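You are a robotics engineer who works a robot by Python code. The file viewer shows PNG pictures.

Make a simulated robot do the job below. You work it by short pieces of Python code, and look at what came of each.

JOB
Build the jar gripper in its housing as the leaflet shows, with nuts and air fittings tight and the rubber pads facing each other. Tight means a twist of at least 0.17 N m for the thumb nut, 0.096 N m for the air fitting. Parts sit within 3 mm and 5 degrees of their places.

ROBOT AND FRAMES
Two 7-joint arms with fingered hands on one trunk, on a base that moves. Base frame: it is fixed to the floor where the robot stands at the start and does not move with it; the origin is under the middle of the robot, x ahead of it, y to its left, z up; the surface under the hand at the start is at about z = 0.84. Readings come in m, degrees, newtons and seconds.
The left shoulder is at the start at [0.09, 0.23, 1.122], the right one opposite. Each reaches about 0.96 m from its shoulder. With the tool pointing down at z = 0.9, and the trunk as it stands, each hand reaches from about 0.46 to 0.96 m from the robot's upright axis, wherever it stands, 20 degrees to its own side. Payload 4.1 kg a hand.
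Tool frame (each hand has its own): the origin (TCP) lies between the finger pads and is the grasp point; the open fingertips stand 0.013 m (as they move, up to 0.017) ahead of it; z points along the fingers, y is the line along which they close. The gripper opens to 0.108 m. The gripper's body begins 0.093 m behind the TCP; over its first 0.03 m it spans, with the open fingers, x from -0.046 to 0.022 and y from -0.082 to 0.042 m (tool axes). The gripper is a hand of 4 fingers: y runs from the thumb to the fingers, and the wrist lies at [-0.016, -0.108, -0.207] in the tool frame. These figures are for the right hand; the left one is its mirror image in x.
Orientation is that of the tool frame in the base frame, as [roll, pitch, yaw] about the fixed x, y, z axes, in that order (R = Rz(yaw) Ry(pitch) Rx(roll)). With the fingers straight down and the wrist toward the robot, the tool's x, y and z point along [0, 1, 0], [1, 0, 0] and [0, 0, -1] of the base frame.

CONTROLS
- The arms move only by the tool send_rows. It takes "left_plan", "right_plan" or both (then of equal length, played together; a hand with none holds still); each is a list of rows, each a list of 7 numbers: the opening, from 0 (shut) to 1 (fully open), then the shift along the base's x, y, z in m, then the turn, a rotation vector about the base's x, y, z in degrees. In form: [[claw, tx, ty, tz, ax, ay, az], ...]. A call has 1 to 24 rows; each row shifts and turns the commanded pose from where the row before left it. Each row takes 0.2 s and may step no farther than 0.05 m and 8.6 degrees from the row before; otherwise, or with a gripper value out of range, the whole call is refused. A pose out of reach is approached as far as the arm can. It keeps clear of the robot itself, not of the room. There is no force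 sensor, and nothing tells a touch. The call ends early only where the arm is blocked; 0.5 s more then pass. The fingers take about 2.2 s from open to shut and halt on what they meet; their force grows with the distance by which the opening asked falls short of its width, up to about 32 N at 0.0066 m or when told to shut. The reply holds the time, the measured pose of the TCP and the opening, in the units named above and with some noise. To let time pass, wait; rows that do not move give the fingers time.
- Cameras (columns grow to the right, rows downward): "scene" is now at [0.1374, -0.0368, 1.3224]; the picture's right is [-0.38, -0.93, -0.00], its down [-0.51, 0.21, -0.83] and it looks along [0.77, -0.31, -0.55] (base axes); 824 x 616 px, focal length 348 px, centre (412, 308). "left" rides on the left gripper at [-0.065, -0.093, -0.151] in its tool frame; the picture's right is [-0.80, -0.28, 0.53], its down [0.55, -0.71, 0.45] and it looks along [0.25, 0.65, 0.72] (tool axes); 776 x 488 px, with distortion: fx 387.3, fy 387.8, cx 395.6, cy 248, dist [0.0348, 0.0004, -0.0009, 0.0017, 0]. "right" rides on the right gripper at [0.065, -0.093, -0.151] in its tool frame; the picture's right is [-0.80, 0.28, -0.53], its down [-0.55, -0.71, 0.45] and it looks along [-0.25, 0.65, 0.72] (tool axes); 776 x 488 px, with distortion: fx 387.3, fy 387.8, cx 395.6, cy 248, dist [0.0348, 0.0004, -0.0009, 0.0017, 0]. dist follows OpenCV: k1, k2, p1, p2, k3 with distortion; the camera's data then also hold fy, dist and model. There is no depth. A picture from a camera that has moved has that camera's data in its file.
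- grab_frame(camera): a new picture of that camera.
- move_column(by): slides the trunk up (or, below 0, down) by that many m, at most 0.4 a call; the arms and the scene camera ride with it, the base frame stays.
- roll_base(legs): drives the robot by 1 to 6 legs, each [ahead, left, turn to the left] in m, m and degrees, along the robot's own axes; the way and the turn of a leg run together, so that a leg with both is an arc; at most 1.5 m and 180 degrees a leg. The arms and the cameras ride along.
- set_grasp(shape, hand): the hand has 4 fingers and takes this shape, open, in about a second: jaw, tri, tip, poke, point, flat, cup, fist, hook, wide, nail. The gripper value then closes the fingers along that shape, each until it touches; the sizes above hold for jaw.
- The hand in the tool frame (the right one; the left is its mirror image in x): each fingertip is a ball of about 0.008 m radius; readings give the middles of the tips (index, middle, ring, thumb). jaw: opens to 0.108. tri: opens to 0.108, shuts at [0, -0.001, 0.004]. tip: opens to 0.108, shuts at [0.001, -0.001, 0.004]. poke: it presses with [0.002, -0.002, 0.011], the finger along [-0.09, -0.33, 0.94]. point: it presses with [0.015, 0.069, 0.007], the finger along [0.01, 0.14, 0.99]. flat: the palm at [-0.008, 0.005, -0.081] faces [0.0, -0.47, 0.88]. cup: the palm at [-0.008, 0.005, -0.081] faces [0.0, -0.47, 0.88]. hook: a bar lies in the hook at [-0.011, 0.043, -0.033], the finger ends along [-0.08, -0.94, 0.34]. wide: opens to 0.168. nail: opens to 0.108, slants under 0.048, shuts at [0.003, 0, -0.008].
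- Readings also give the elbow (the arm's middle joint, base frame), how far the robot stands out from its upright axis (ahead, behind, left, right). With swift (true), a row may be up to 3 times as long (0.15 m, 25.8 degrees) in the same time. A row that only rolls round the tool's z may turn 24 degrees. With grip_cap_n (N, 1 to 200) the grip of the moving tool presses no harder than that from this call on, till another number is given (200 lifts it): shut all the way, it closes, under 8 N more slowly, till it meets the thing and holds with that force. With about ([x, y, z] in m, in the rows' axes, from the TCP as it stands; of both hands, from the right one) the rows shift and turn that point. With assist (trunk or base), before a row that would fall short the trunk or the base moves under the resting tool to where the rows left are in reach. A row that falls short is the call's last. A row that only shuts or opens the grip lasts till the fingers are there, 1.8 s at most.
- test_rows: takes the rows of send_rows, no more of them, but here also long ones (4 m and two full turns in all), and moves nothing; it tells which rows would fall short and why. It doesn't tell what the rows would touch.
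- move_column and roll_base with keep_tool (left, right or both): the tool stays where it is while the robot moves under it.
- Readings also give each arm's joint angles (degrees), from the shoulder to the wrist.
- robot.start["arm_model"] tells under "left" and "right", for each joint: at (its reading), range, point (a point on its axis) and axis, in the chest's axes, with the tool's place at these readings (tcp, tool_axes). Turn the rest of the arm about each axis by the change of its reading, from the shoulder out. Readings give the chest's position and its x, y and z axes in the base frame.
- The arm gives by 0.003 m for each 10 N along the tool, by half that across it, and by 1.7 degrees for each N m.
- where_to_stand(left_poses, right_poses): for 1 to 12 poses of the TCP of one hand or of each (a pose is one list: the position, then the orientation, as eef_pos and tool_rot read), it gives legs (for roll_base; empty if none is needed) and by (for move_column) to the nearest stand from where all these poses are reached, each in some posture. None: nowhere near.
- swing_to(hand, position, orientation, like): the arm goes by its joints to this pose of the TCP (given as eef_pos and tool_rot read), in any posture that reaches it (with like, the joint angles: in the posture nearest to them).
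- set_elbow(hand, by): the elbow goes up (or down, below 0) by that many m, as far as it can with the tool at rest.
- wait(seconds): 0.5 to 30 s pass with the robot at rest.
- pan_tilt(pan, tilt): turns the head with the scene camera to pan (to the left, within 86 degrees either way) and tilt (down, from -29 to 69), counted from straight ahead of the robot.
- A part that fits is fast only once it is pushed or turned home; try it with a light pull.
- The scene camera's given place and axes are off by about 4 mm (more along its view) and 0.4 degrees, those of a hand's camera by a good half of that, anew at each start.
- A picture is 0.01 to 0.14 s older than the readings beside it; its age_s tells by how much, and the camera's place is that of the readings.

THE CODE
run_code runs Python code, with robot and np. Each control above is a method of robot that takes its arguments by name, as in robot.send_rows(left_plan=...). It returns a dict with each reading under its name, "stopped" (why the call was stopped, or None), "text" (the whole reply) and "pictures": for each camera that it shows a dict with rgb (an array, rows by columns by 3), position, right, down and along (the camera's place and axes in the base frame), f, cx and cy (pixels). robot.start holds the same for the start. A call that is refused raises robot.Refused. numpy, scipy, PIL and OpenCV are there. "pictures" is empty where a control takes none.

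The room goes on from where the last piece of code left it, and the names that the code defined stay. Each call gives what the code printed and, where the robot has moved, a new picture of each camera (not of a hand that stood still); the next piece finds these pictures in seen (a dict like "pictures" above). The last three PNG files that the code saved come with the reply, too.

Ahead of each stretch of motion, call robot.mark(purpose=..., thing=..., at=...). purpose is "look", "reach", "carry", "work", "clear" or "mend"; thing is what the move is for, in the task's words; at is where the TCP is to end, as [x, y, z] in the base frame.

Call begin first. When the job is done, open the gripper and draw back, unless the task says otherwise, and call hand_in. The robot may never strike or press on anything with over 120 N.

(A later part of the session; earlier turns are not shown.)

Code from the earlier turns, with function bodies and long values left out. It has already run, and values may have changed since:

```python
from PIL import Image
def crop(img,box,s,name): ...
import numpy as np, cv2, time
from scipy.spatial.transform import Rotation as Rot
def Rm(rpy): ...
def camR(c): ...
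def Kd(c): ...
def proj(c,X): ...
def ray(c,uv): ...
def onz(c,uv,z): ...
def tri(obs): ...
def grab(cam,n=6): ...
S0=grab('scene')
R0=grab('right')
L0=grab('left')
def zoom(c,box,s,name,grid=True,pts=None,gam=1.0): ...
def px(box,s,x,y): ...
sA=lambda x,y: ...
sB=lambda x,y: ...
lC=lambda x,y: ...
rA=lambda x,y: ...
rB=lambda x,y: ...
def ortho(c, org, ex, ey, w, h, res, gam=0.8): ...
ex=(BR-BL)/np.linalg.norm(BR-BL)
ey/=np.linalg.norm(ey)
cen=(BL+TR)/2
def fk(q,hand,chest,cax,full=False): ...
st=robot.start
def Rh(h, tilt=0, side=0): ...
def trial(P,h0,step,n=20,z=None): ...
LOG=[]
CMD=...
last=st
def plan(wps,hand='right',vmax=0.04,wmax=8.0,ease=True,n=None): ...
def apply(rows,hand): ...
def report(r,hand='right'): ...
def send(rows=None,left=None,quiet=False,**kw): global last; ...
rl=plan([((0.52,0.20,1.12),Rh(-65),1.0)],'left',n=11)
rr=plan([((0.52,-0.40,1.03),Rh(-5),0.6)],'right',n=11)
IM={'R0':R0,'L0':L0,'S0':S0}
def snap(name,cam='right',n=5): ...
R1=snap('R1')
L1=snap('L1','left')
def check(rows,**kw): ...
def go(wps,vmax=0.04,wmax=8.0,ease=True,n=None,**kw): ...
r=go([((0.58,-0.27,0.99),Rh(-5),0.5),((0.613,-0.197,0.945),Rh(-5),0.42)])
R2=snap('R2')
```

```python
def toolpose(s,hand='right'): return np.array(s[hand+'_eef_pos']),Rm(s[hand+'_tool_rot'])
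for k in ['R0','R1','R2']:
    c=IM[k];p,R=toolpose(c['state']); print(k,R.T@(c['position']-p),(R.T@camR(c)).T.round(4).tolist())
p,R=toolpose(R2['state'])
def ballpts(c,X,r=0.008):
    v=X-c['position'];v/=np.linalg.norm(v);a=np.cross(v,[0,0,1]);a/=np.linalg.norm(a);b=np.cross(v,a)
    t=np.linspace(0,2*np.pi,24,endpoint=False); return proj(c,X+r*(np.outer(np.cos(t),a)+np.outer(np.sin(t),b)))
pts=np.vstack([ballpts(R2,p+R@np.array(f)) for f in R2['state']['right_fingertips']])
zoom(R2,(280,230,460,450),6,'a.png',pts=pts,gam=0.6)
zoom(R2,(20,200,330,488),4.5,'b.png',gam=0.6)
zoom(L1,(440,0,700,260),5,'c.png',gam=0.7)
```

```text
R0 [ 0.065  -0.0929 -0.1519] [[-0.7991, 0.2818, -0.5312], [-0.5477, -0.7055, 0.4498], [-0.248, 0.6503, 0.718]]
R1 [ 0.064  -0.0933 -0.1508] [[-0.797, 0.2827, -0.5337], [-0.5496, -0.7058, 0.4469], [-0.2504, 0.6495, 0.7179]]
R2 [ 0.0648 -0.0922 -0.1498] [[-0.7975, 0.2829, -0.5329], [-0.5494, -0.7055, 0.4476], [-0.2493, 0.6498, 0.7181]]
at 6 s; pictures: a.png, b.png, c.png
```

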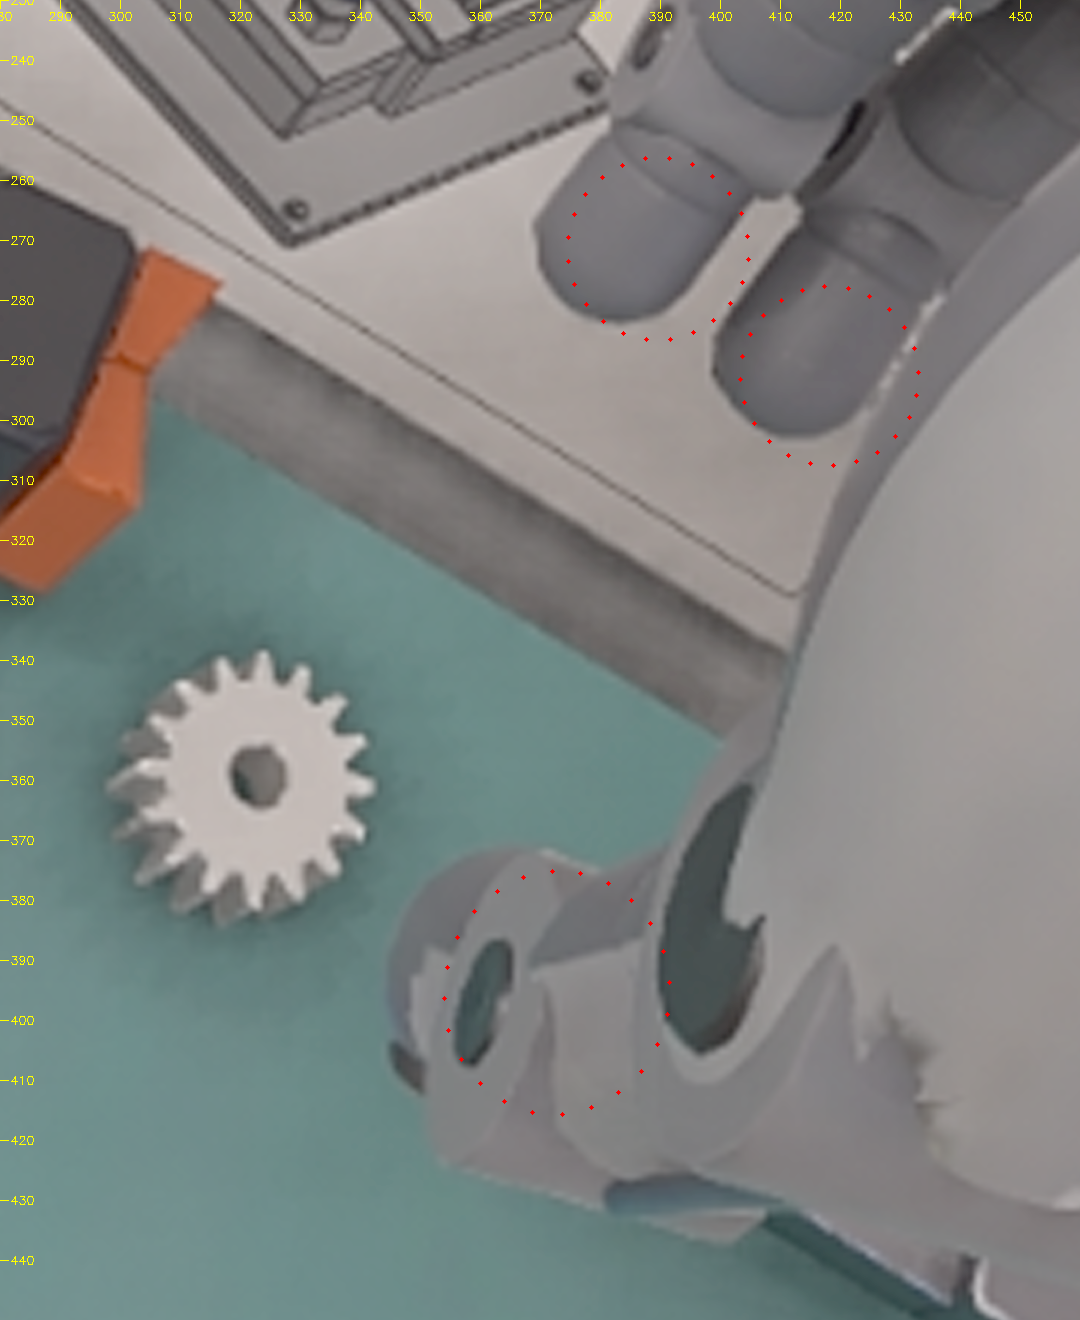

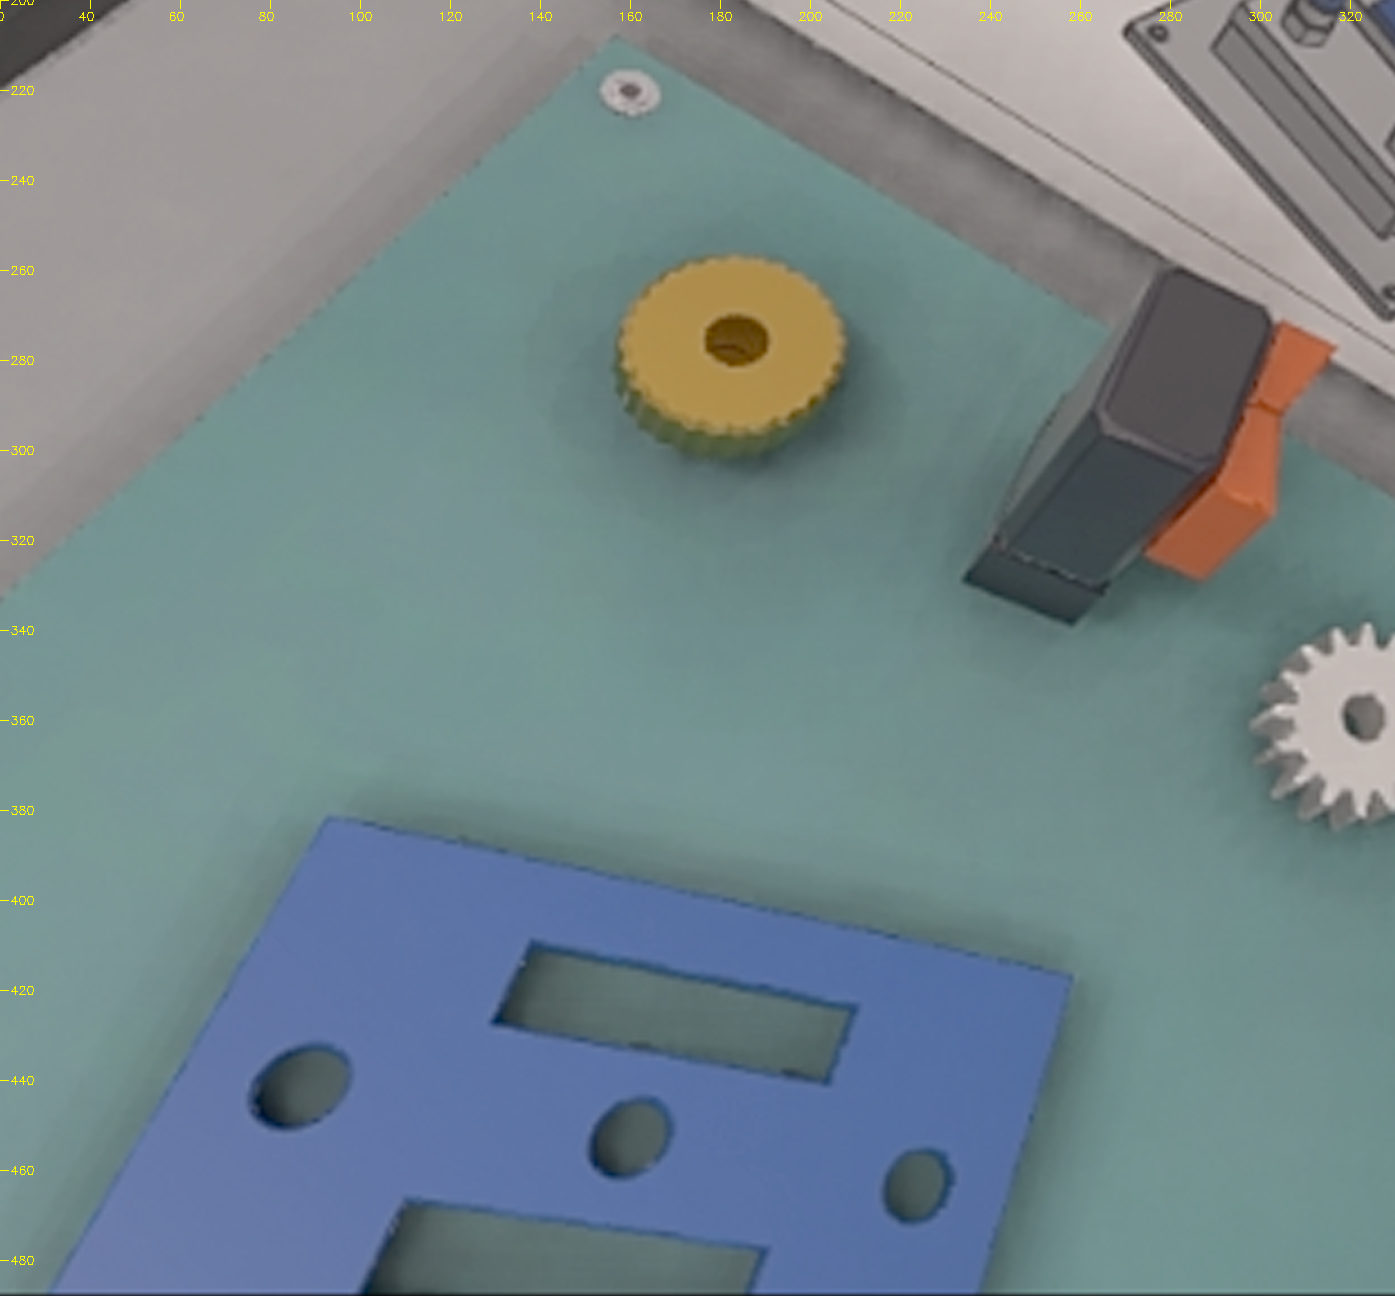

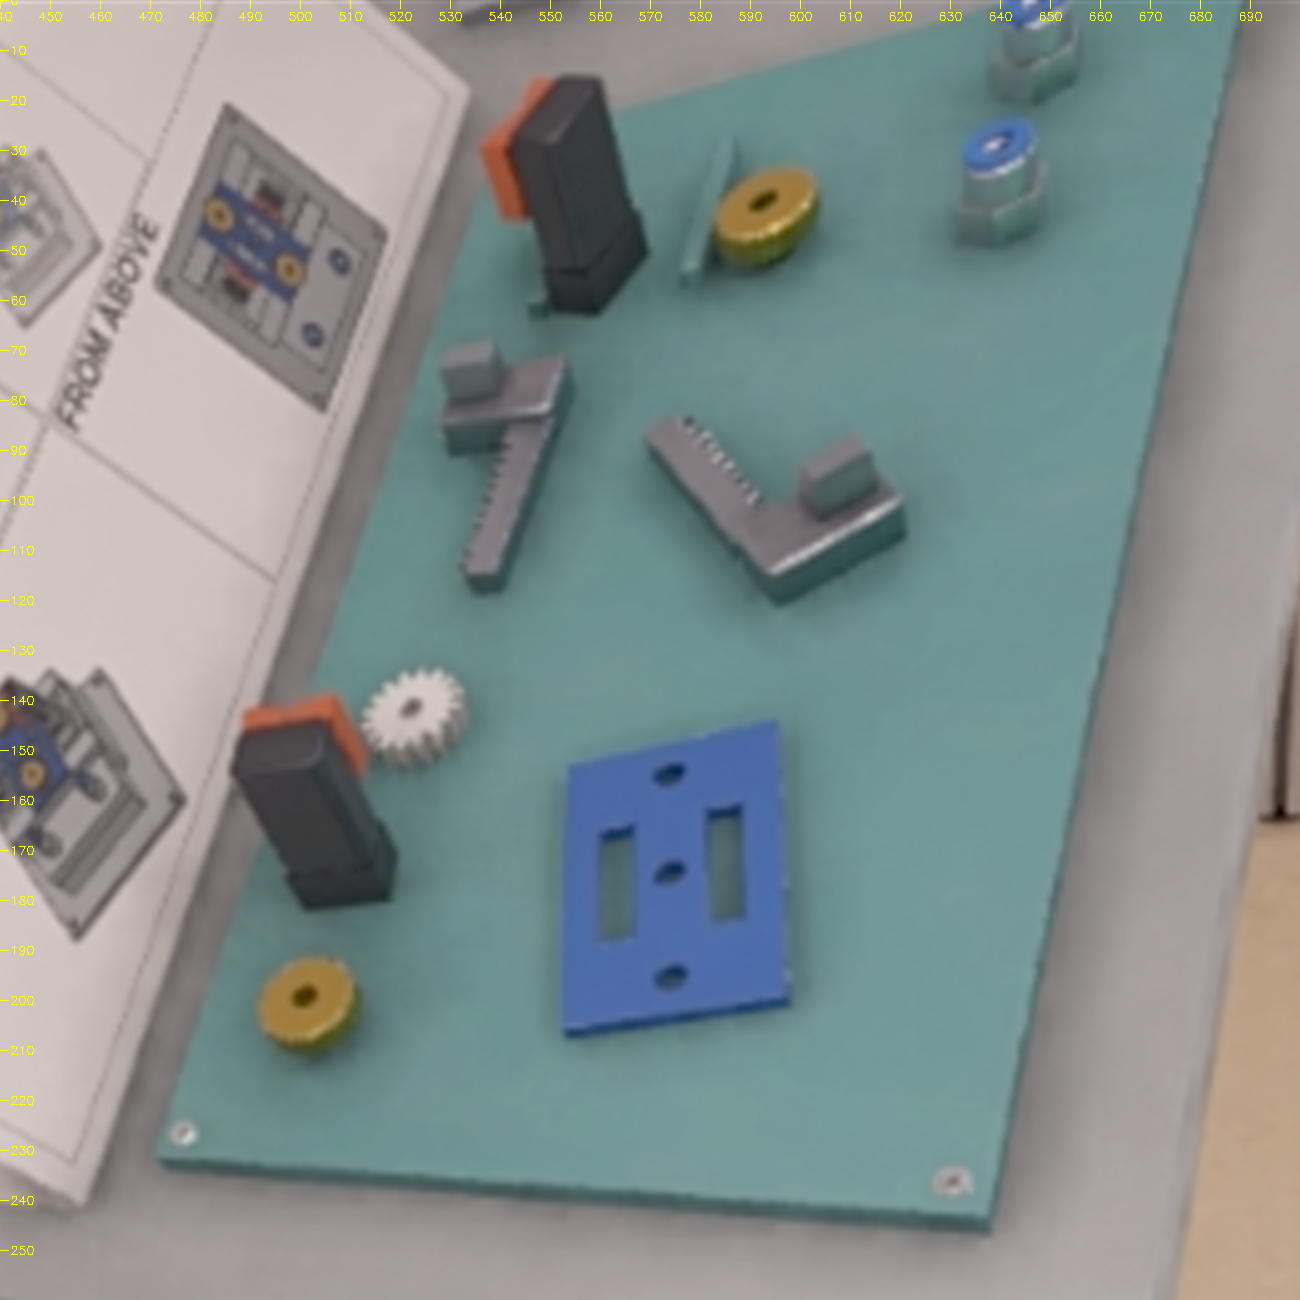

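```python
from scipy.optimize import least_squares
OBS={}
def add(im,box,s,**pts):
    for k,(x,y) in pts.items(): OBS.setdefault(k,{})[im]=np.array(px(box,s,x,y))
add('S0',(320,315),6.5,mat_fl=(45,313),mat_fr=(1112,104),mat_nr=(1407,480),mat_nl=(113,799),gear=(483,273),nutL=(164,320),nutR=(1046,280),fit1=(1109,394),fit2=(1270,359),cov_h0=(259,546),cov_h1=(362,505),cov_h2=(463,465))
add('S0',(505,275),11,h_fl=(154,461),h_nl=(505,843),h_nr=(1146,698),port1=(692,541),port2=(980,483))
add('L0',(480,270),5,mat_fl=(77,656),gear=(812,557),nutL=(271,740),cov_c1=(870,879))
add('R0',(0,100),5,mat_fr=(1199,704),mat_nr=(661,1256),gear=(260,159),nutR=(707,737),fit1=(443,872),fit2=(674,1016))
add('R0',(230,240),7,h_fl=(543,173),h_nl=(178,672),h_nr=(824,1108),port1=(509,633),port2=(809,843))
add('R1',(0,130),4,mat_fr=(1300,638),mat_nr=(903,1390),gear=(306,150),nutR=(868,767),fit1=(635,991),fit2=(898,1119))
add('R2',(20,200),4.5,mat_fl=(630,91),nutL=(737,340),cov_h0=(301,1087),cov_h1=(631,1137),cov_h2=(918,1186),cov_c0=(329,816),cov_c1=(1074,975))
add('R2',(280,230),6,gear=(259,777))
add('R2',(0,0),2,h_fl=(1258,927))
add('L1',(440,0),5,mat_fl=(184,1133),mat_nl=(953,1181),gear=(411,708),nutL=(305,996),nutR=(764,202),fit1=(997,145),cov_h0=(671,976),cov_h1=(670,872),cov_h2=(669,773),cov_c0=(565,1029),cov_c1=(569,765))
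# automatic matches on the leaflet via its plane
def leafmatch(names):
    res=0.0005;ims={}
    for n in names:
        o=ortho(IM[n],cen,ex,ey,0.41,0.30,res,1.0); ims[n]=cv2.cvtColor(o,cv2.COLOR_RGB2GRAY).astype(np.float32)
    return ims
def o2w(u,v,res=0.0005,w=0.41,h=0.30): return cen+(u-w/res/2)*res*ex-(v-h/res/2)*res*ey
names=['L0','R0','R1','R2','L1']
lim=leafmatch(names)
ref=lim['L1']
Image.fromarray(np.vstack([np.hstack([lim['L0'],lim['R0']]),np.hstack([lim['R1'],lim['R2']]),np.hstack([lim['L1'],lim['L1']])]).astype(np.uint8)).save('a.png')
p,R=toolpose(L0.get('state',st),'left')
pts=np.vstack([ballpts(L0,p+R@np.array(f)) for f in st['left_fingertips']])
a=zoom(L0,(300,180,480,488),4,None,pts=pts,gam=0.6)
p,R=toolpose(st,'right')
pts=np.vstack([ballpts(R0,p+R@np.array(f)) for f in st['right_fingertips']])
b=zoom(R0,(310,180,490,488),4,None,pts=pts,gam=0.6)
Image.fromarray(np.hstack([a,b])).save('b.png')
```

```text
at 6 s; pictures: a.png, b.png
```

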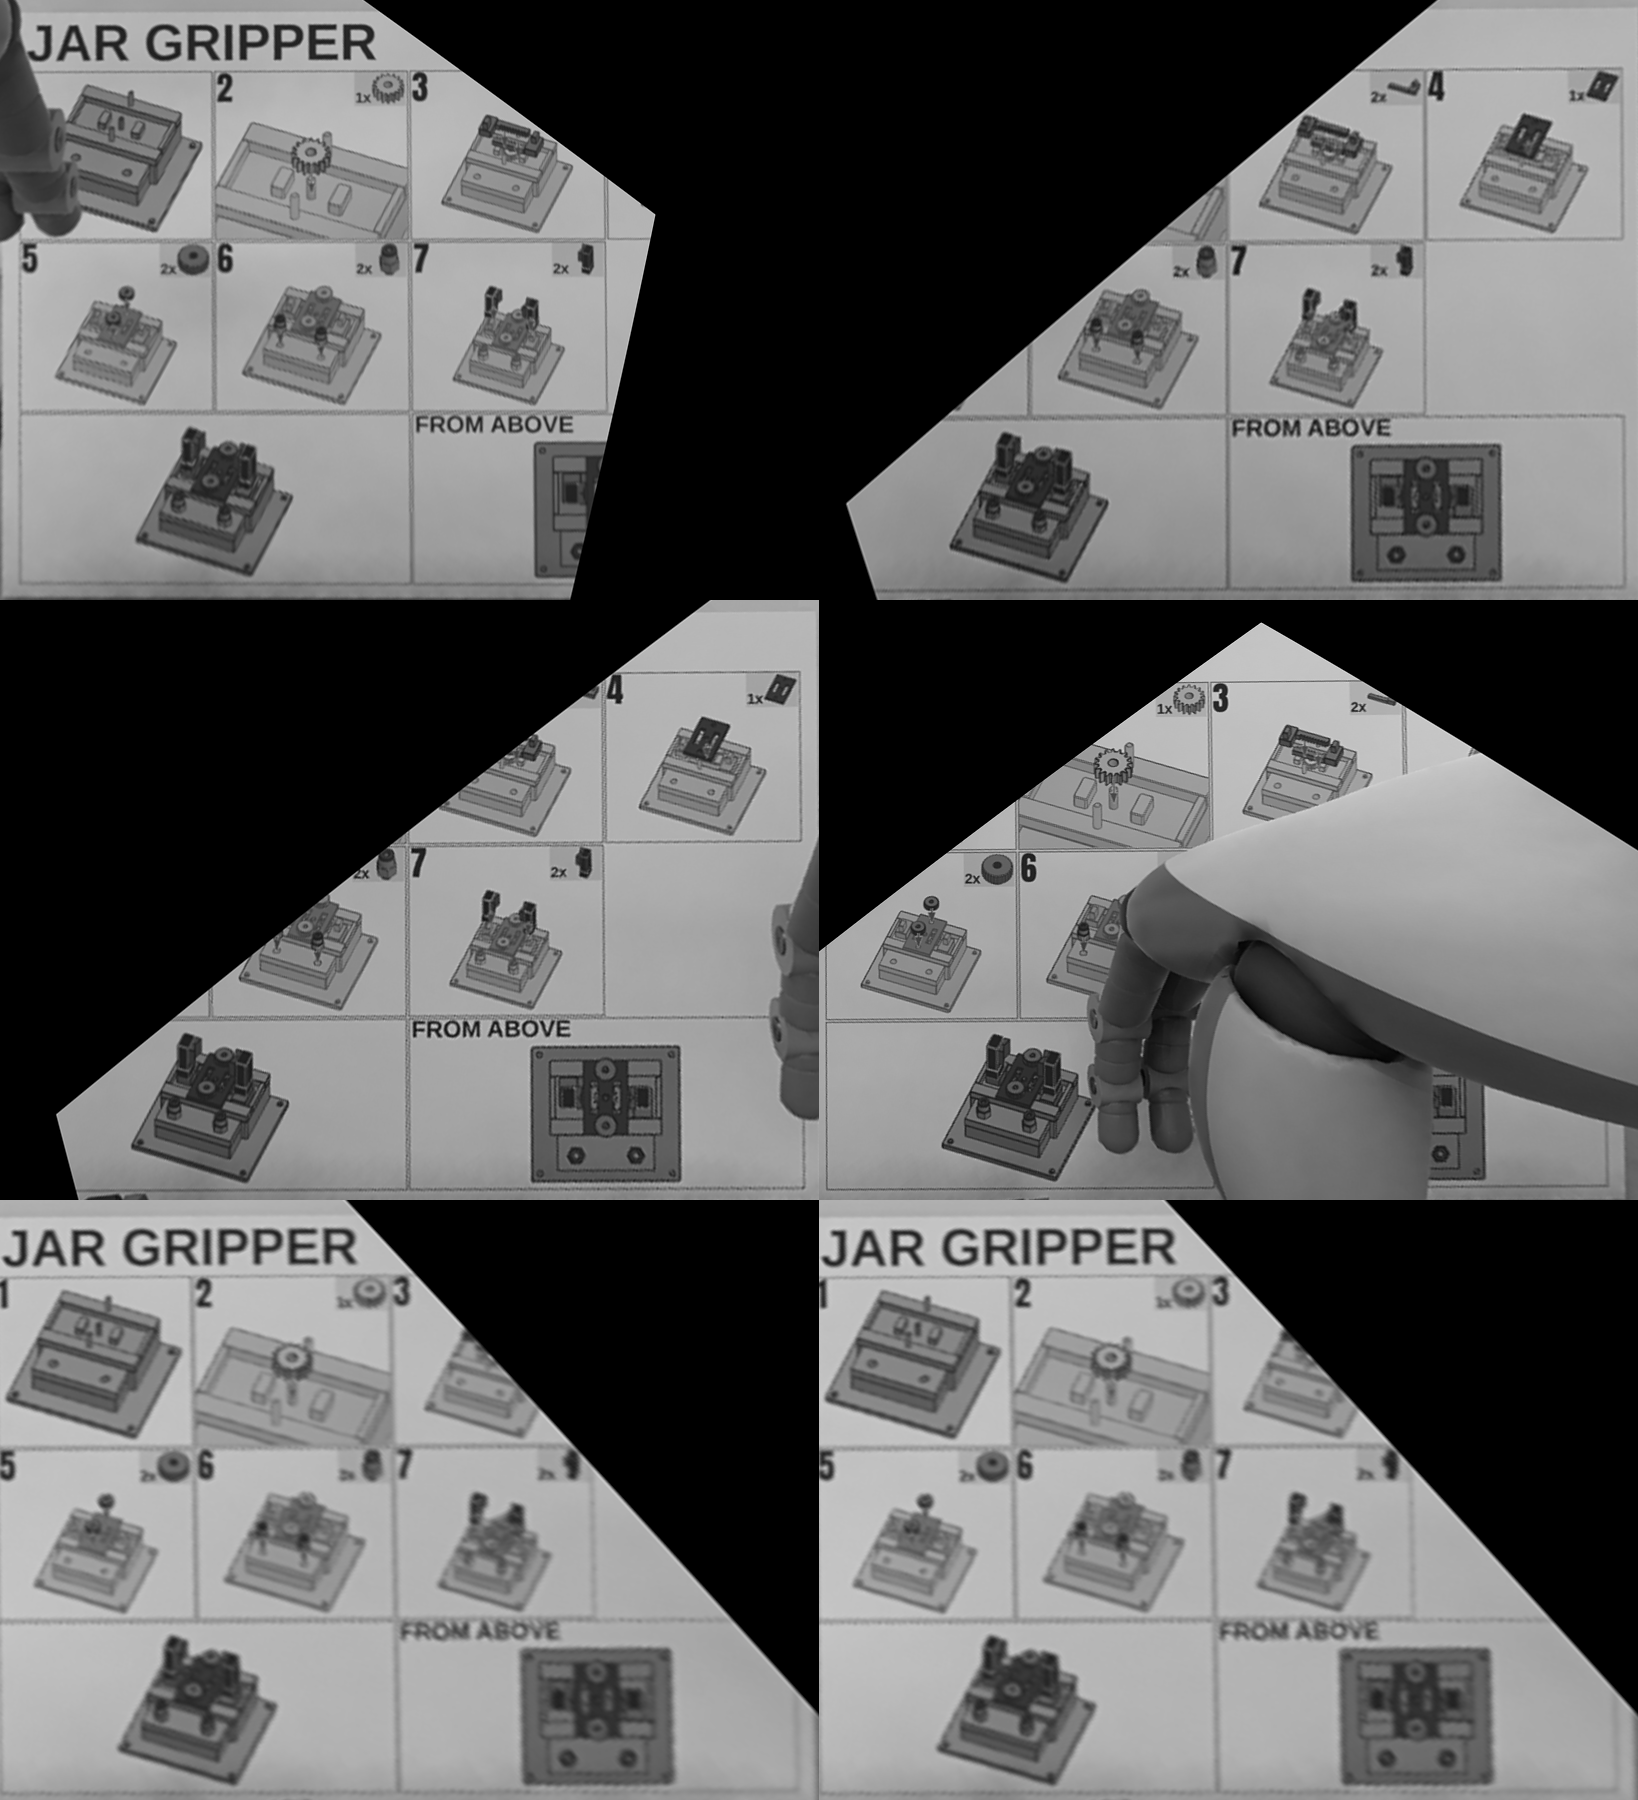

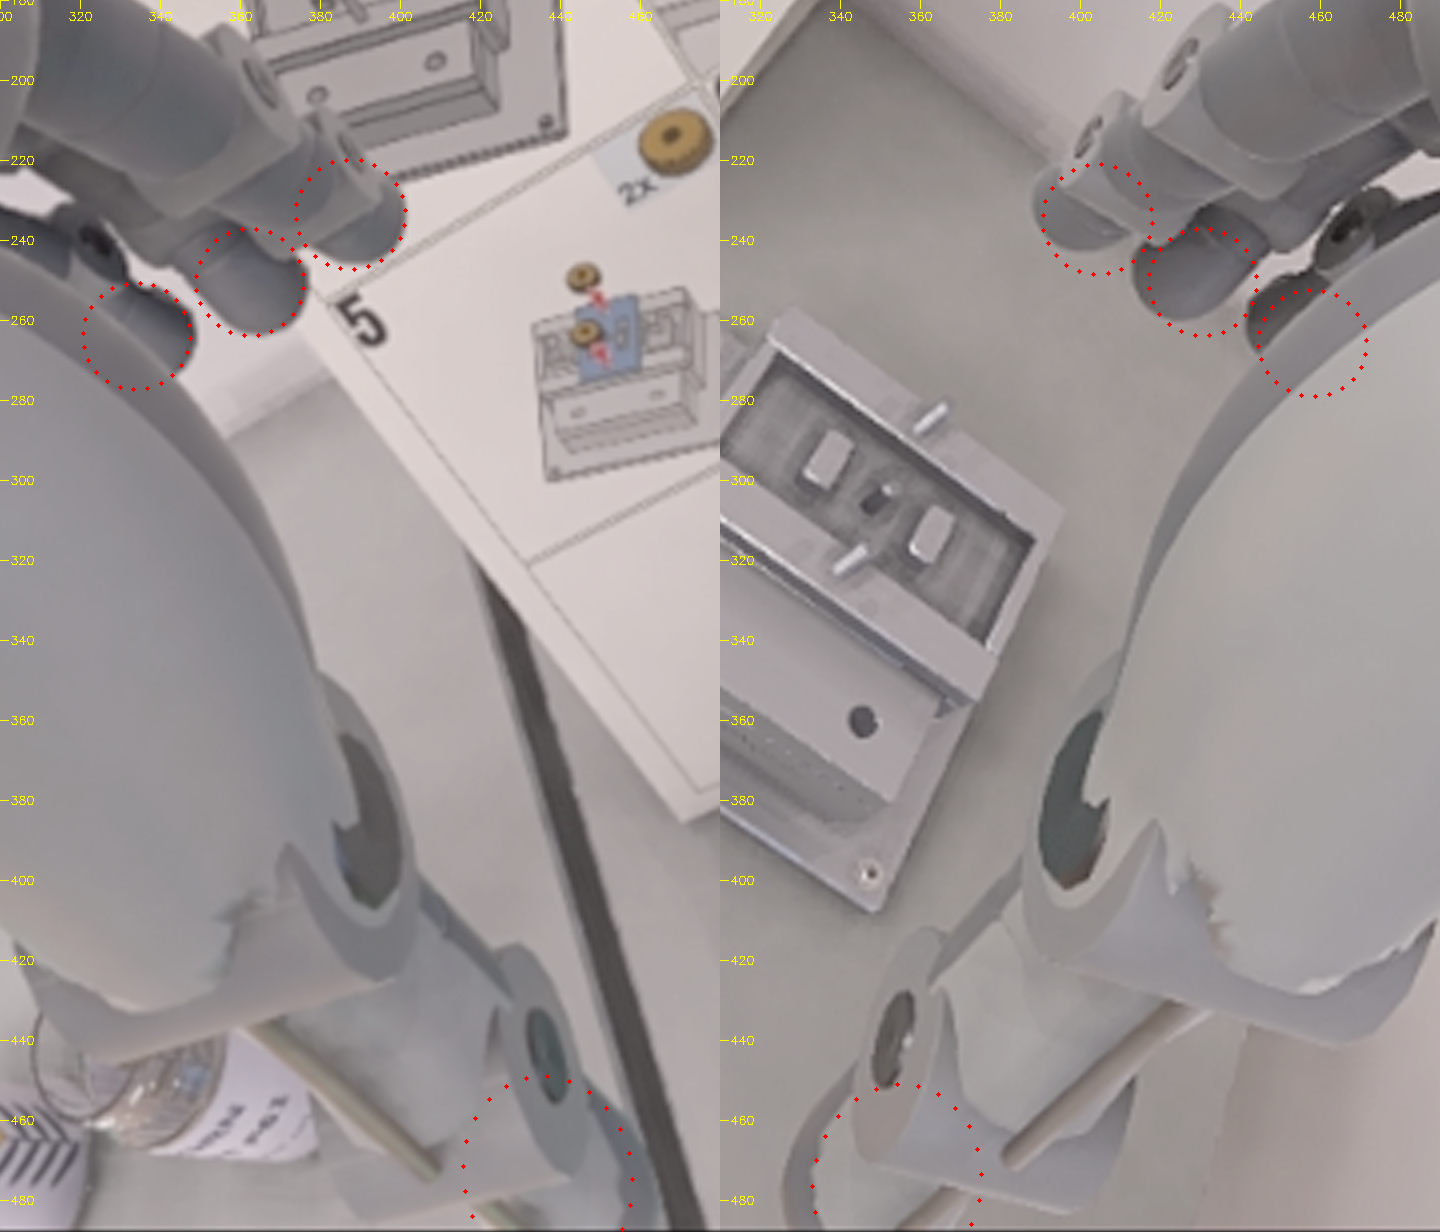

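```python
def hp(a): return cv2.GaussianBlur(a,(0,0),1.2)-cv2.GaussianBlur(a,(0,0),8)
H={n:hp(lim[n]) for n in names}
feat=[(122,150),(310,155),(388,87),(515,135),(515,190),(115,325),(115,375),(192,262),(320,310),(300,370),(388,262),(510,310),(510,365),(587,262),(215,465),(200,530),(260,495),(455,425),(545,425),(225,85),(420,85),(225,258),(420,258),(30,258),(410,412),(214,412),(410,240)]
featR=[(607,470),(607,550),(560,495),(660,495),(715,140),(715,195),(783,87),(620,85),(607,240),(607,412)]
def match(ref,n,u,v,w=22,sr=32):
    T=H[ref][v-w:v+w+1,u-w:u+w+1]
    x0=max(0,u-w-sr);y0=max(0,v-w-sr)
    Wd=H[n][y0:v+w+sr+1,x0:u+w+sr+1]
    if T.shape!=(2*w+1,2*w+1): return None
    m=cv2.matchTemplate(Wd,T,cv2.TM_CCOEFF_NORMED); j,i=np.unravel_index(m.argmax(),m.shape)
    if m.max()<0.85 or i in(0,m.shape[1]-1) or j in(0,m.shape[0]-1): return None
    dx=0.5*(m[j,i-1]-m[j,i+1])/(m[j,i-1]-2*m[j,i]+m[j,i+1]); dy=0.5*(m[j-1,i]-m[j+1,i])/(m[j-1,i]-2*m[j,i]+m[j+1,i])
    return x0+i+dx+w,y0+j+dy+w
for ref,F in (('L0',feat),('R0',featR)):
    for u,v in F:
        d={}
        for n in names:
            m=match(ref,n,u,v)
            if m is not None: d[n]=proj(IM[n],o2w(*m))
        if len(d)>1: OBS['lf%d_%d'%(u,v)]=d
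print(len(OBS))
def camof(n): return {'R':'right','L':'left','S':'scene'}[n[0]]
def corr(c,d):
    o=dict(c);R=camR(c); o['position']=c['position']+R@d[:3]; R2_=R@Rot.from_rotvec(d[3:6]).as_matrix()
    o['right'],o['down'],o['along']=R2_.T; return o
MOUNT={'right':np.zeros(6),'left':np.zeros(6),'scene':np.zeros(6)}
PER={}
def C(n):
    c=corr(IM[n],MOUNT[camof(n)])
    return corr(c,PER[n]) if n in PER else c
def BA(persd=(0.0002,0.0005),extra=None,verbose=True):
    global PTS
    keys=[k for k in OBS if len(OBS[k])>1]; ims=sorted({n for k in keys for n in OBS[k]})
    X0=np.array([tri([(C(n),uv) for n,uv in OBS[k].items()])[0] for k in keys])
    idx={n:[i for i,k in enumerate(keys) if n in OBS[k]] for n in ims}
    UV={n:np.array([OBS[keys[i]][n] for i in idx[n]]) for n in ims}
    cams=['right','left','scene']
    def f(x,show=False):
        M=dict(zip(cams,x[:18].reshape(3,6))); Pp=dict(zip(ims,x[18:18+6*len(ims)].reshape(-1,6))); X=x[18+6*len(ims):].reshape(-1,3)
        res=[]
        for n in ims:
            c=corr(corr(IM[n],M[camof(n)]),Pp[n]); e=proj(c,X[idx[n]])-UV[n]; res.append(e.ravel()/0.3)
            res.append(Pp[n]/np.repeat(persd,3))
            if show: print(n,len(e),'rms',np.sqrt((e**2).mean()).round(2),'per',(Pp[n][:3]*1e3).round(2),np.degrees(Pp[n][3:]).round(3),[(keys[idx[n][i]],e[i].round(1)) for i in range(len(e)) if np.abs(e[i]).max()>1])
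        for cn in cams: res.append(M[cn]/(np.repeat([0.002,0.004],3)*(2 if cn=='scene' else 1)))
        if extra: res.append(extra(M,dict(zip(keys,X))))
        return np.concatenate(res)
    x0=np.r_[np.concatenate([MOUNT[c] for c in cams]),np.zeros(6*len(ims)),X0.ravel()]
    s=least_squares(f,x0,loss='soft_l1',f_scale=2.0,x_scale=1e-3)
    x=s.x
    for i,c in enumerate(cams): MOUNT[c]=x[6*i:6*i+6]
    for i,n in enumerate(ims): PER[n]=x[18+6*i:24+6*i]
    PTS=dict(zip(keys,x[18+6*len(ims):].reshape(-1,3)))
    if verbose:
        f(x,True); sd=np.sqrt(np.diag(np.linalg.inv(s.jac.T@s.jac)))
        for i,c in enumerate(cams): print(c,(MOUNT[c][:3]*1e3).round(2),np.degrees(MOUNT[c][3:]).round(3),'sd',(sd[6*i:6*i+3]*1e3).round(2),np.degrees(sd[6*i+3:6*i+6]).round(3))
BA()
for k in PTS:
    if not k.startswith('lf'): print(k,PTS[k])
```

```text
54
L0 34 rms 3.68 per [-0.04 -0.01 -0.05] [-0.004 -0.008 -0.   ] [('lf122_150', array([ 5.5, -5.4])), ('lf310_155', array([ 0.2, -2. ])), ('lf115_375', array([-1.1,  0.8])), ('lf420_85', array([-0.4,  4.7])), ('lf660_495', array([  0.1, -12.1])), ('lf715_140', array([  0.1, -26.1]))]
L1 37 rms 0.31 per [0.01 0.03 0.06] [0.007 0.012 0.001] [('lf388_87', array([-0.3,  1.3]))]
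R0 44 rms 3.7 per [ 0.02  0.08 -0.05] [-0.03   0.029 -0.016] [('lf310_155', array([-14.4,  -1.3])), ('lf388_87', array([-12.9,   0. ])), ('lf115_325', array([-14.9,  -0.1])), ('lf115_375', array([ 0.7, 18. ])), ('lf192_262', array([-7.4,  0.7])), ('lf420_85', array([0.7, 6.5])), ('lf225_258', array([-6.4, 11.7])), ('lf620_85', array([ 1.7, -1. ]))]
R1 29 rms 3.67 per [-0.05 -0.13  0.19] [ 0.024  0.002 -0.027] [('lf115_375', array([-24.2,   2.3])), ('lf225_258', array([  9. , -10.6]))]
R2 23 rms 8.78 per [ 0.04  0.05 -0.12] [ 0.003 -0.03   0.057] [('lf122_150', array([-42.3,  -0.3])), ('lf310_155', array([-0.,  1.])), ('lf115_375', array([ 0.4, -3. ])), ('lf715_140', array([-41.2,   6.8]))]
S0 17 rms 0.11 per [ 0.01  0.01 -0.01] [-0.001 -0.001 -0.002] []
right [1.09 0.93 0.48] [-0.05   0.072  0.044] sd [1.02 1.04 1.21] [0.099 0.071 0.072]
left [-5.17  2.    1.29] [0.155 0.279 0.048] sd [1.17 1.05 1.21] [0.069 0.085 0.084]
scene [ 2.48  3.47 -9.08] [-0.397 -0.213 -0.466] sd [2.   2.5  1.45] [0.199 0.153 0.12 ]
mat_fl [ 0.659  -0.0689  0.8507]
mat_fr [ 0.6266 -0.4241  0.8529]
mat_nr [ 0.4513 -0.409   0.8523]
mat_nl [ 0.4832 -0.0535  0.8506]
gear [ 0.6165 -0.1951  0.8605]
nutL [ 0.626  -0.0996  0.8664]
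nutR [ 0.5456 -0.3481  0.867 ]
fit1 [ 0.4911 -0.3339  0.8751]
fit2 [ 0.4868 -0.3838  0.8752]
cov_h0 [ 0.5418 -0.1055  0.8562]
cov_h1 [ 0.5455 -0.1353  0.8564]
cov_h2 [ 0.5489 -0.165   0.8568]
h_fl [ 0.6522 -0.5176  0.8503]
h_nl [ 0.5276 -0.5072  0.8468]
h_nr [ 0.5129 -0.6486  0.8516]
port1 [ 0.5408 -0.5469  0.8979]
port2 [ 0.5347 -0.6107  0.8985]
cov_c1 [ 0.574  -0.172   0.8565]
cov_c0 [ 0.5644 -0.0928  0.8554]
at 6 s; pictures: none, as the robot has not moved
```

```python
for k in ['lf122_150','lf310_155','lf115_375','lf420_85','lf660_495','lf715_140','lf388_87','lf115_325','lf192_262','lf225_258','lf620_85']: OBS.pop(k,None)
del OBS['h_nl']['S0']
for k in list(OBS):
    for n in list(OBS[k]):
        u,v=OBS[k][n]
        if k.startswith('lf') and (u<14 or v<14 or u>762 or v>474): del OBS[k][n]
BA()
for k in PTS:
    if not k.startswith('lf'): print(k,PTS[k])
```

```text
L0 23 rms 0.08 per [-0.02  0.03  0.  ] [-0.017 -0.003 -0.021] []
L1 29 rms 0.12 per [-0.01 -0.02  0.01] [0.018 0.006 0.023] []
R0 33 rms 0.09 per [ 0.1   0.08 -0.11] [-0.024  0.008  0.029] []
R1 25 rms 0.09 per [-0.17 -0.13  0.33] [ 0.019 -0.009 -0.017] []
R2 13 rms 0.09 per [ 0.08  0.04 -0.14] [ 0.001  0.001 -0.008] []
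S0 16 rms 0.11 per [ 0.    0.01 -0.01] [-0.001 -0.    -0.001] []
right [ 1.21 -0.18  0.88] [-0.263  0.037  0.137] sd [1.01 1.05 1.23] [0.113 0.082 0.076]
left [-4.27  1.21  1.84] [0.079 0.174 0.093] sd [1.34 1.12 1.24] [0.078 0.114 0.098]
scene [ 0.71  3.94 -8.09] [-0.366 -0.067 -0.378] sd [1.98 2.58 1.5 ] [0.206 0.155 0.124]
mat_fl [ 0.6593 -0.069   0.8509]
mat_fr [ 0.6264 -0.424   0.8526]
mat_nr [ 0.4512 -0.4084  0.8522]
mat_nl [ 0.4836 -0.0533  0.8512]
gear [ 0.6169 -0.1951  0.8604]
nutL [ 0.6264 -0.0997  0.8665]
nutR [ 0.5459 -0.3478  0.8665]
fit1 [ 0.4915 -0.3334  0.8747]
fit2 [ 0.4869 -0.3833  0.875 ]
cov_h0 [ 0.5422 -0.1054  0.8564]
cov_h1 [ 0.5459 -0.1351  0.8565]
cov_h2 [ 0.5493 -0.1649  0.8567]
h_fl [ 0.6516 -0.5176  0.8504]
h_nr [ 0.512  -0.6481  0.8513]
port1 [ 0.5404 -0.5466  0.8975]
port2 [ 0.5341 -0.6104  0.898 ]
cov_c1 [ 0.5744 -0.1721  0.856 ]
cov_c0 [ 0.5649 -0.0927  0.8556]
at 6 s; pictures: none, as the robot has not moved
```

```python
pR,RR_=toolpose(st,'right'); pL,RL_=toolpose(st,'left')
# nominal mount from averaged readings
TM=np.array([0.0647,-0.0929,-0.1509])
RMt=np.array([[-0.7979,0.2825,-0.5326],[-0.5489,-0.7056,0.4481],[-0.2492,0.6499,0.7180]]).T; u_,s_,v_=np.linalg.svd(RMt); RMt=u_@v_
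fR=pR+RR_@np.array([-0.01,0.0622,0.004]); fL=pL+RL_@np.array([0.0096,0.062,0.004])
uR=proj(R0,fR)+np.array([-3.4,-5]); uL=proj(L0,fL)+np.array([0.3,-1])
def extra(M,X):
    eR=proj(corr(R0,M['right']),fR)-uR; eL=proj(corr(L0,M['left']),fL)-uL
    eLm=eL*np.array([-1,1])
    z=np.array([X[k][2] for k in ['mat_fl','mat_fr','mat_nr','mat_nl']])
    return np.r_[(eR-eLm)/1.2,(eR+eLm)/2/1.5,(z-z.mean())/0.0002,(X['nutL'][2]-X['nutR'][2])/0.0002,(X['port1'][2]-X['port2'][2])/0.0002]
BA(persd=(0.0004,0.001),extra=extra)
print(extra(MOUNT,PTS))
for k in PTS:
    if not k.startswith('lf'): print(k,PTS[k])
def tp(n):
    c=IM[n]; R=camR(c)@RMt.T; return c['position']-R@TM,R
print(tp('R2'))
```

```text
L0 23 rms 0.06 per [-0.15  0.18 -0.16] [-0.054 -0.01  -0.033] []
L1 29 rms 0.11 per [-0.16 -0.2   0.21] [ 0.056 -0.009  0.037] []
R0 33 rms 0.08 per [ 0.22  0.21 -0.24] [-0.049  0.017  0.034] []
R1 25 rms 0.07 per [-0.3  -0.17  0.78] [ 0.022 -0.006 -0.018] []
R2 13 rms 0.08 per [-0.04  0.01 -0.27] [ 0.015 -0.024 -0.01 ] []
S0 16 rms 0.14 per [ 0.03  0.05 -0.05] [-0.005 -0.002 -0.006] []
right [2.   1.98 1.72] [-0.175  0.044  0.1  ] sd [0.76 0.81 1.21] [0.128 0.098 0.086]
left [-1.3   0.23  1.8 ] [-0.028  0.041  0.052] sd [0.86 0.79 1.19] [0.093 0.115 0.099]
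scene [ 2.78  5.63 -7.35] [-0.313 -0.099 -0.382] sd [2.   2.37 1.62] [0.199 0.164 0.116]
[ 1.1078 -0.0268 -0.4593  0.3051 -0.2505  0.167   0.0964 -0.0128  0.0903 -0.0421]
mat_fl [ 0.6585 -0.0706  0.8498]
mat_fr [ 0.627  -0.4261  0.8499]
mat_nr [ 0.4511 -0.4105  0.8499]
mat_nl [ 0.4827 -0.0549  0.8499]
gear [ 0.6165 -0.1968  0.8589]
nutL [ 0.6258 -0.1012  0.8648]
nutR [ 0.5457 -0.3497  0.8648]
fit1 [ 0.4912 -0.3353  0.8729]
fit2 [ 0.4868 -0.3853  0.873 ]
cov_h0 [ 0.5415 -0.1071  0.8548]
cov_h1 [ 0.5452 -0.1368  0.8549]
cov_h2 [ 0.5487 -0.1667  0.8551]
h_fl [ 0.6516 -0.5196  0.849 ]
h_nr [ 0.5122 -0.6507  0.8492]
port1 [ 0.5404 -0.5489  0.8957]
port2 [ 0.5344 -0.6131  0.8957]
cov_c1 [ 0.5739 -0.174   0.8541]
cov_c0 [ 0.5642 -0.0944  0.854 ]
(array([ 0.612 , -0.1941,  0.9443]), array([[ 0.0885,  0.9961, -0.0018],
       [ 0.9961, -0.0885,  0.0032],
       [ 0.003 , -0.0021, -1.    ]]))
at 6 s; pictures: none, as the robot has not moved
```

```python
def topv(n,cx,cy,z,w=0.06,h=None,res=0.0001,ang=0,gam=0.7,grid=0.005,name=None):
    h=h or w; a=np.radians(ang); eu=np.array([np.cos(a),np.sin(a),0]); er=np.array([np.sin(a),-np.cos(a),0])
    c=C(n) if isinstance(n,str) else n
    o=np.ascontiguousarray(ortho(c,(cx,cy,z),er,eu,w,h,res,gam)); Hh,Ww=o.shape[:2]
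    if grid:
        for i in range(-40,41):
            x=int(round(w/res/2+i*grid/res)); y=int(round(h/res/2-i*grid/res))
            if 0<=x<Ww: cv2.line(o,(x,0),(x,8),(255,255,0),1); cv2.putText(o,'%g'%round(i*grid*1e3),(x-8,20),0,0.4,(255,255,0),1)
            if 0<=y<Hh: cv2.line(o,(0,y),(8,y),(255,255,0),1); cv2.putText(o,'%g'%round(i*grid*1e3),(10,y+4),0,0.4,(255,255,0),1)
            for j in range(-40,41):
                yy=int(round(h/res/2-j*grid/res))
                if 0<=x<Ww and 0<=yy<Hh: cv2.circle(o,(x,yy),1,(255,0,0) if (i or j) else (0,255,0),-1)
    if name: Image.fromarray(o).save(name)
    return o
def T2(*a):
    X,e=tri([(C(n),px(b,s,x,y)) for n,b,s,x,y in a]); return X,e
r1=lambda x,y:('R1',(0,130),4,x,y); r0=lambda x,y:('R0',(0,100),5,x,y); l1=lambda x,y:('L1',(440,0),5,x,y); l0=lambda x,y:('L0',(480,270),5,x,y); sb=lambda x,y:('S0',(320,315),6.5,x,y); r2=lambda x,y:('R2',(20,200),4.5,x,y)
print('rack1 tip back',T2(r1(490,320),r0(413,319),l0(1160,522),l1(500,575)))
print('rack1 blk corner',T2(r1(812,512),r0(695,516),l1(566,358)))
print('rack1 tenon top far right',T2(r1(881,374),r0(778,402),l1(455,344)))
print('rack1 tenon top near left',T2(r1(820,403),r0(700,421),l1(499,362)))
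print('rack2 tip back',T2(r1(589,533),r0(473,509),l1(647,436)))
print('rack2 tenon top',T2(r1(95,570),l1(800,478)),T2(r1(152,632),l1(853,438)))
print('rack2 blk',T2(r1(68,520),l1(770,573)),T2(r1(44,692),l1(900,500)))
a=topv('R2',0.6165,-0.1968,0.859,0.04,res=0.00007,ang=0)
b=topv('L0',0.6165,-0.1968,0.859,0.04,res=0.00007,ang=0)
Image.fromarray(np.hstack([a,b])).save('a.png')
topv('R1',0.565,-0.27,0.857,0.13,0.15,res=0.0001,name='b.png');
```

```text
rack1 tip back (array([ 0.6012, -0.2414,  0.8572]), [array([-0.1,  0.4]), array([-0.5,  0.6]), array([-0.6,  0.2]), array([-0.8, -0.3])])
rack1 blk corner (array([ 0.5923, -0.313 ,  0.8618]), [array([-0.1, -0.2]), array([-0.1,  0.3]), array([-0.2, -0.1])])
rack1 tenon top far right (array([ 0.6197, -0.311 ,  0.8785]), [array([0.3, 1.2]), array([-1.1,  0.2]), array([-1.2, -0.1])])
rack1 tenon top near left (array([ 0.6071, -0.303 ,  0.8755]), [array([-1.5,  1.4]), array([0.2, 0.2]), array([-1.2, -0.3])])
rack2 tip back (array([ 0.5684, -0.2806,  0.8575]), [array([-0.7,  0.3]), array([-0.1,  0.4]), array([-0.7, -0.1])])
rack2 tenon top (array([ 0.522 , -0.2321,  0.8777]), [array([ 2.1, -2.2]), array([1.5, 0. ])]) (array([ 0.5144, -0.2438,  0.8762]), [array([-0.9,  0.9]), array([-0.6,  0. ])])
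rack2 blk (array([ 0.5307, -0.2186,  0.8626]), [array([ 0.1, -0.1]), array([0.1, 0. ])]) (array([ 0.5045, -0.2346,  0.8622]), [array([ 0.1, -0.1]), array([ 0., -0.])])
at 6 s; pictures: a.png, b.png
```

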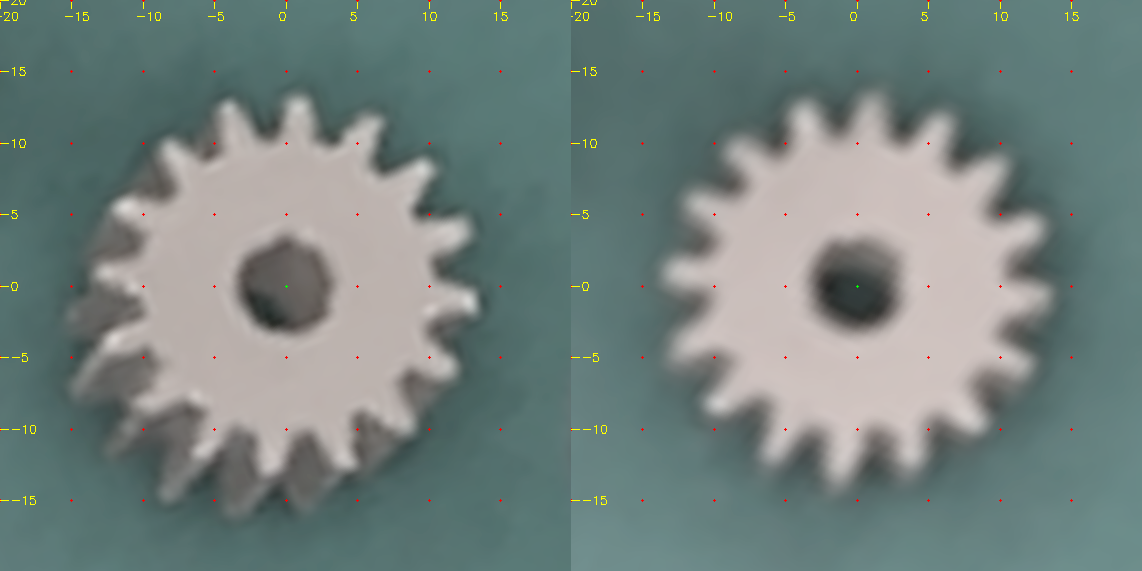

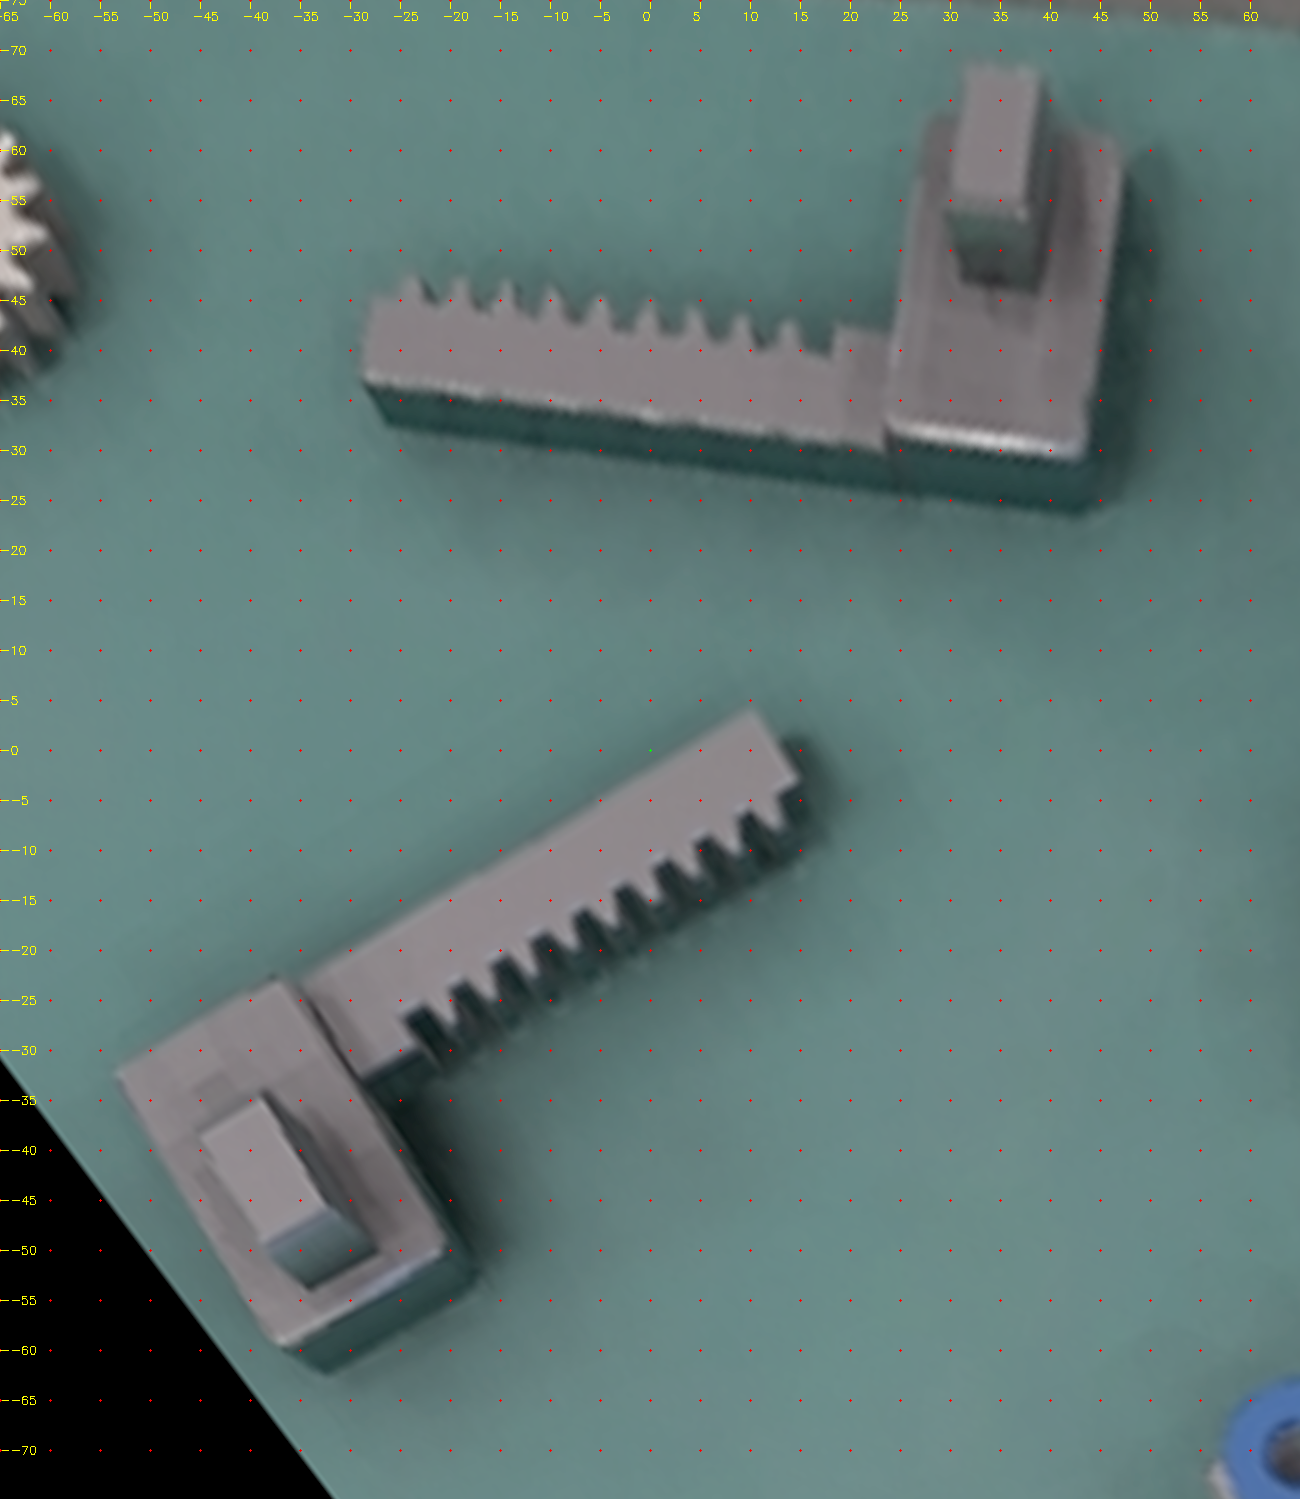

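```python
a=topv('R1',0.6040,-0.2785,0.858,0.09,0.05,res=0.00007,ang=-8)
b=topv('R1',0.6040,-0.2785,0.8622,0.09,0.05,res=0.00007,ang=-8)
Image.fromarray(np.vstack([a,b])).save('a.png')
# leaflet drawing, rectified on the fitted leaflet plane
LP=np.array([PTS[k] for k in PTS if k.startswith('lf')]); lc=LP.mean(0); nn=np.linalg.svd(LP-lc)[2][2]
print('leaflet plane',lc,nn,np.abs((LP-lc)@nn).max())
ex2=ex-nn*(ex@nn);ex2/=np.linalg.norm(ex2);ey2=ey-nn*(ey@nn);ey2-=ex2*(ey2@ex2);ey2/=np.linalg.norm(ey2)
c0=(PTS['lf607_470']+PTS['lf607_550'])/2
o=ortho(C('R1'),c0,ex2,ey2,0.085,0.08,0.00006,0.7); Image.fromarray(o).save('b.png')
```

```text
leaflet plane [ 0.7297 -0.291   0.9565] [-0.8618  0.0781  0.5011] 0.0003240812675012352
at 6 s; pictures: a.png, b.png
```

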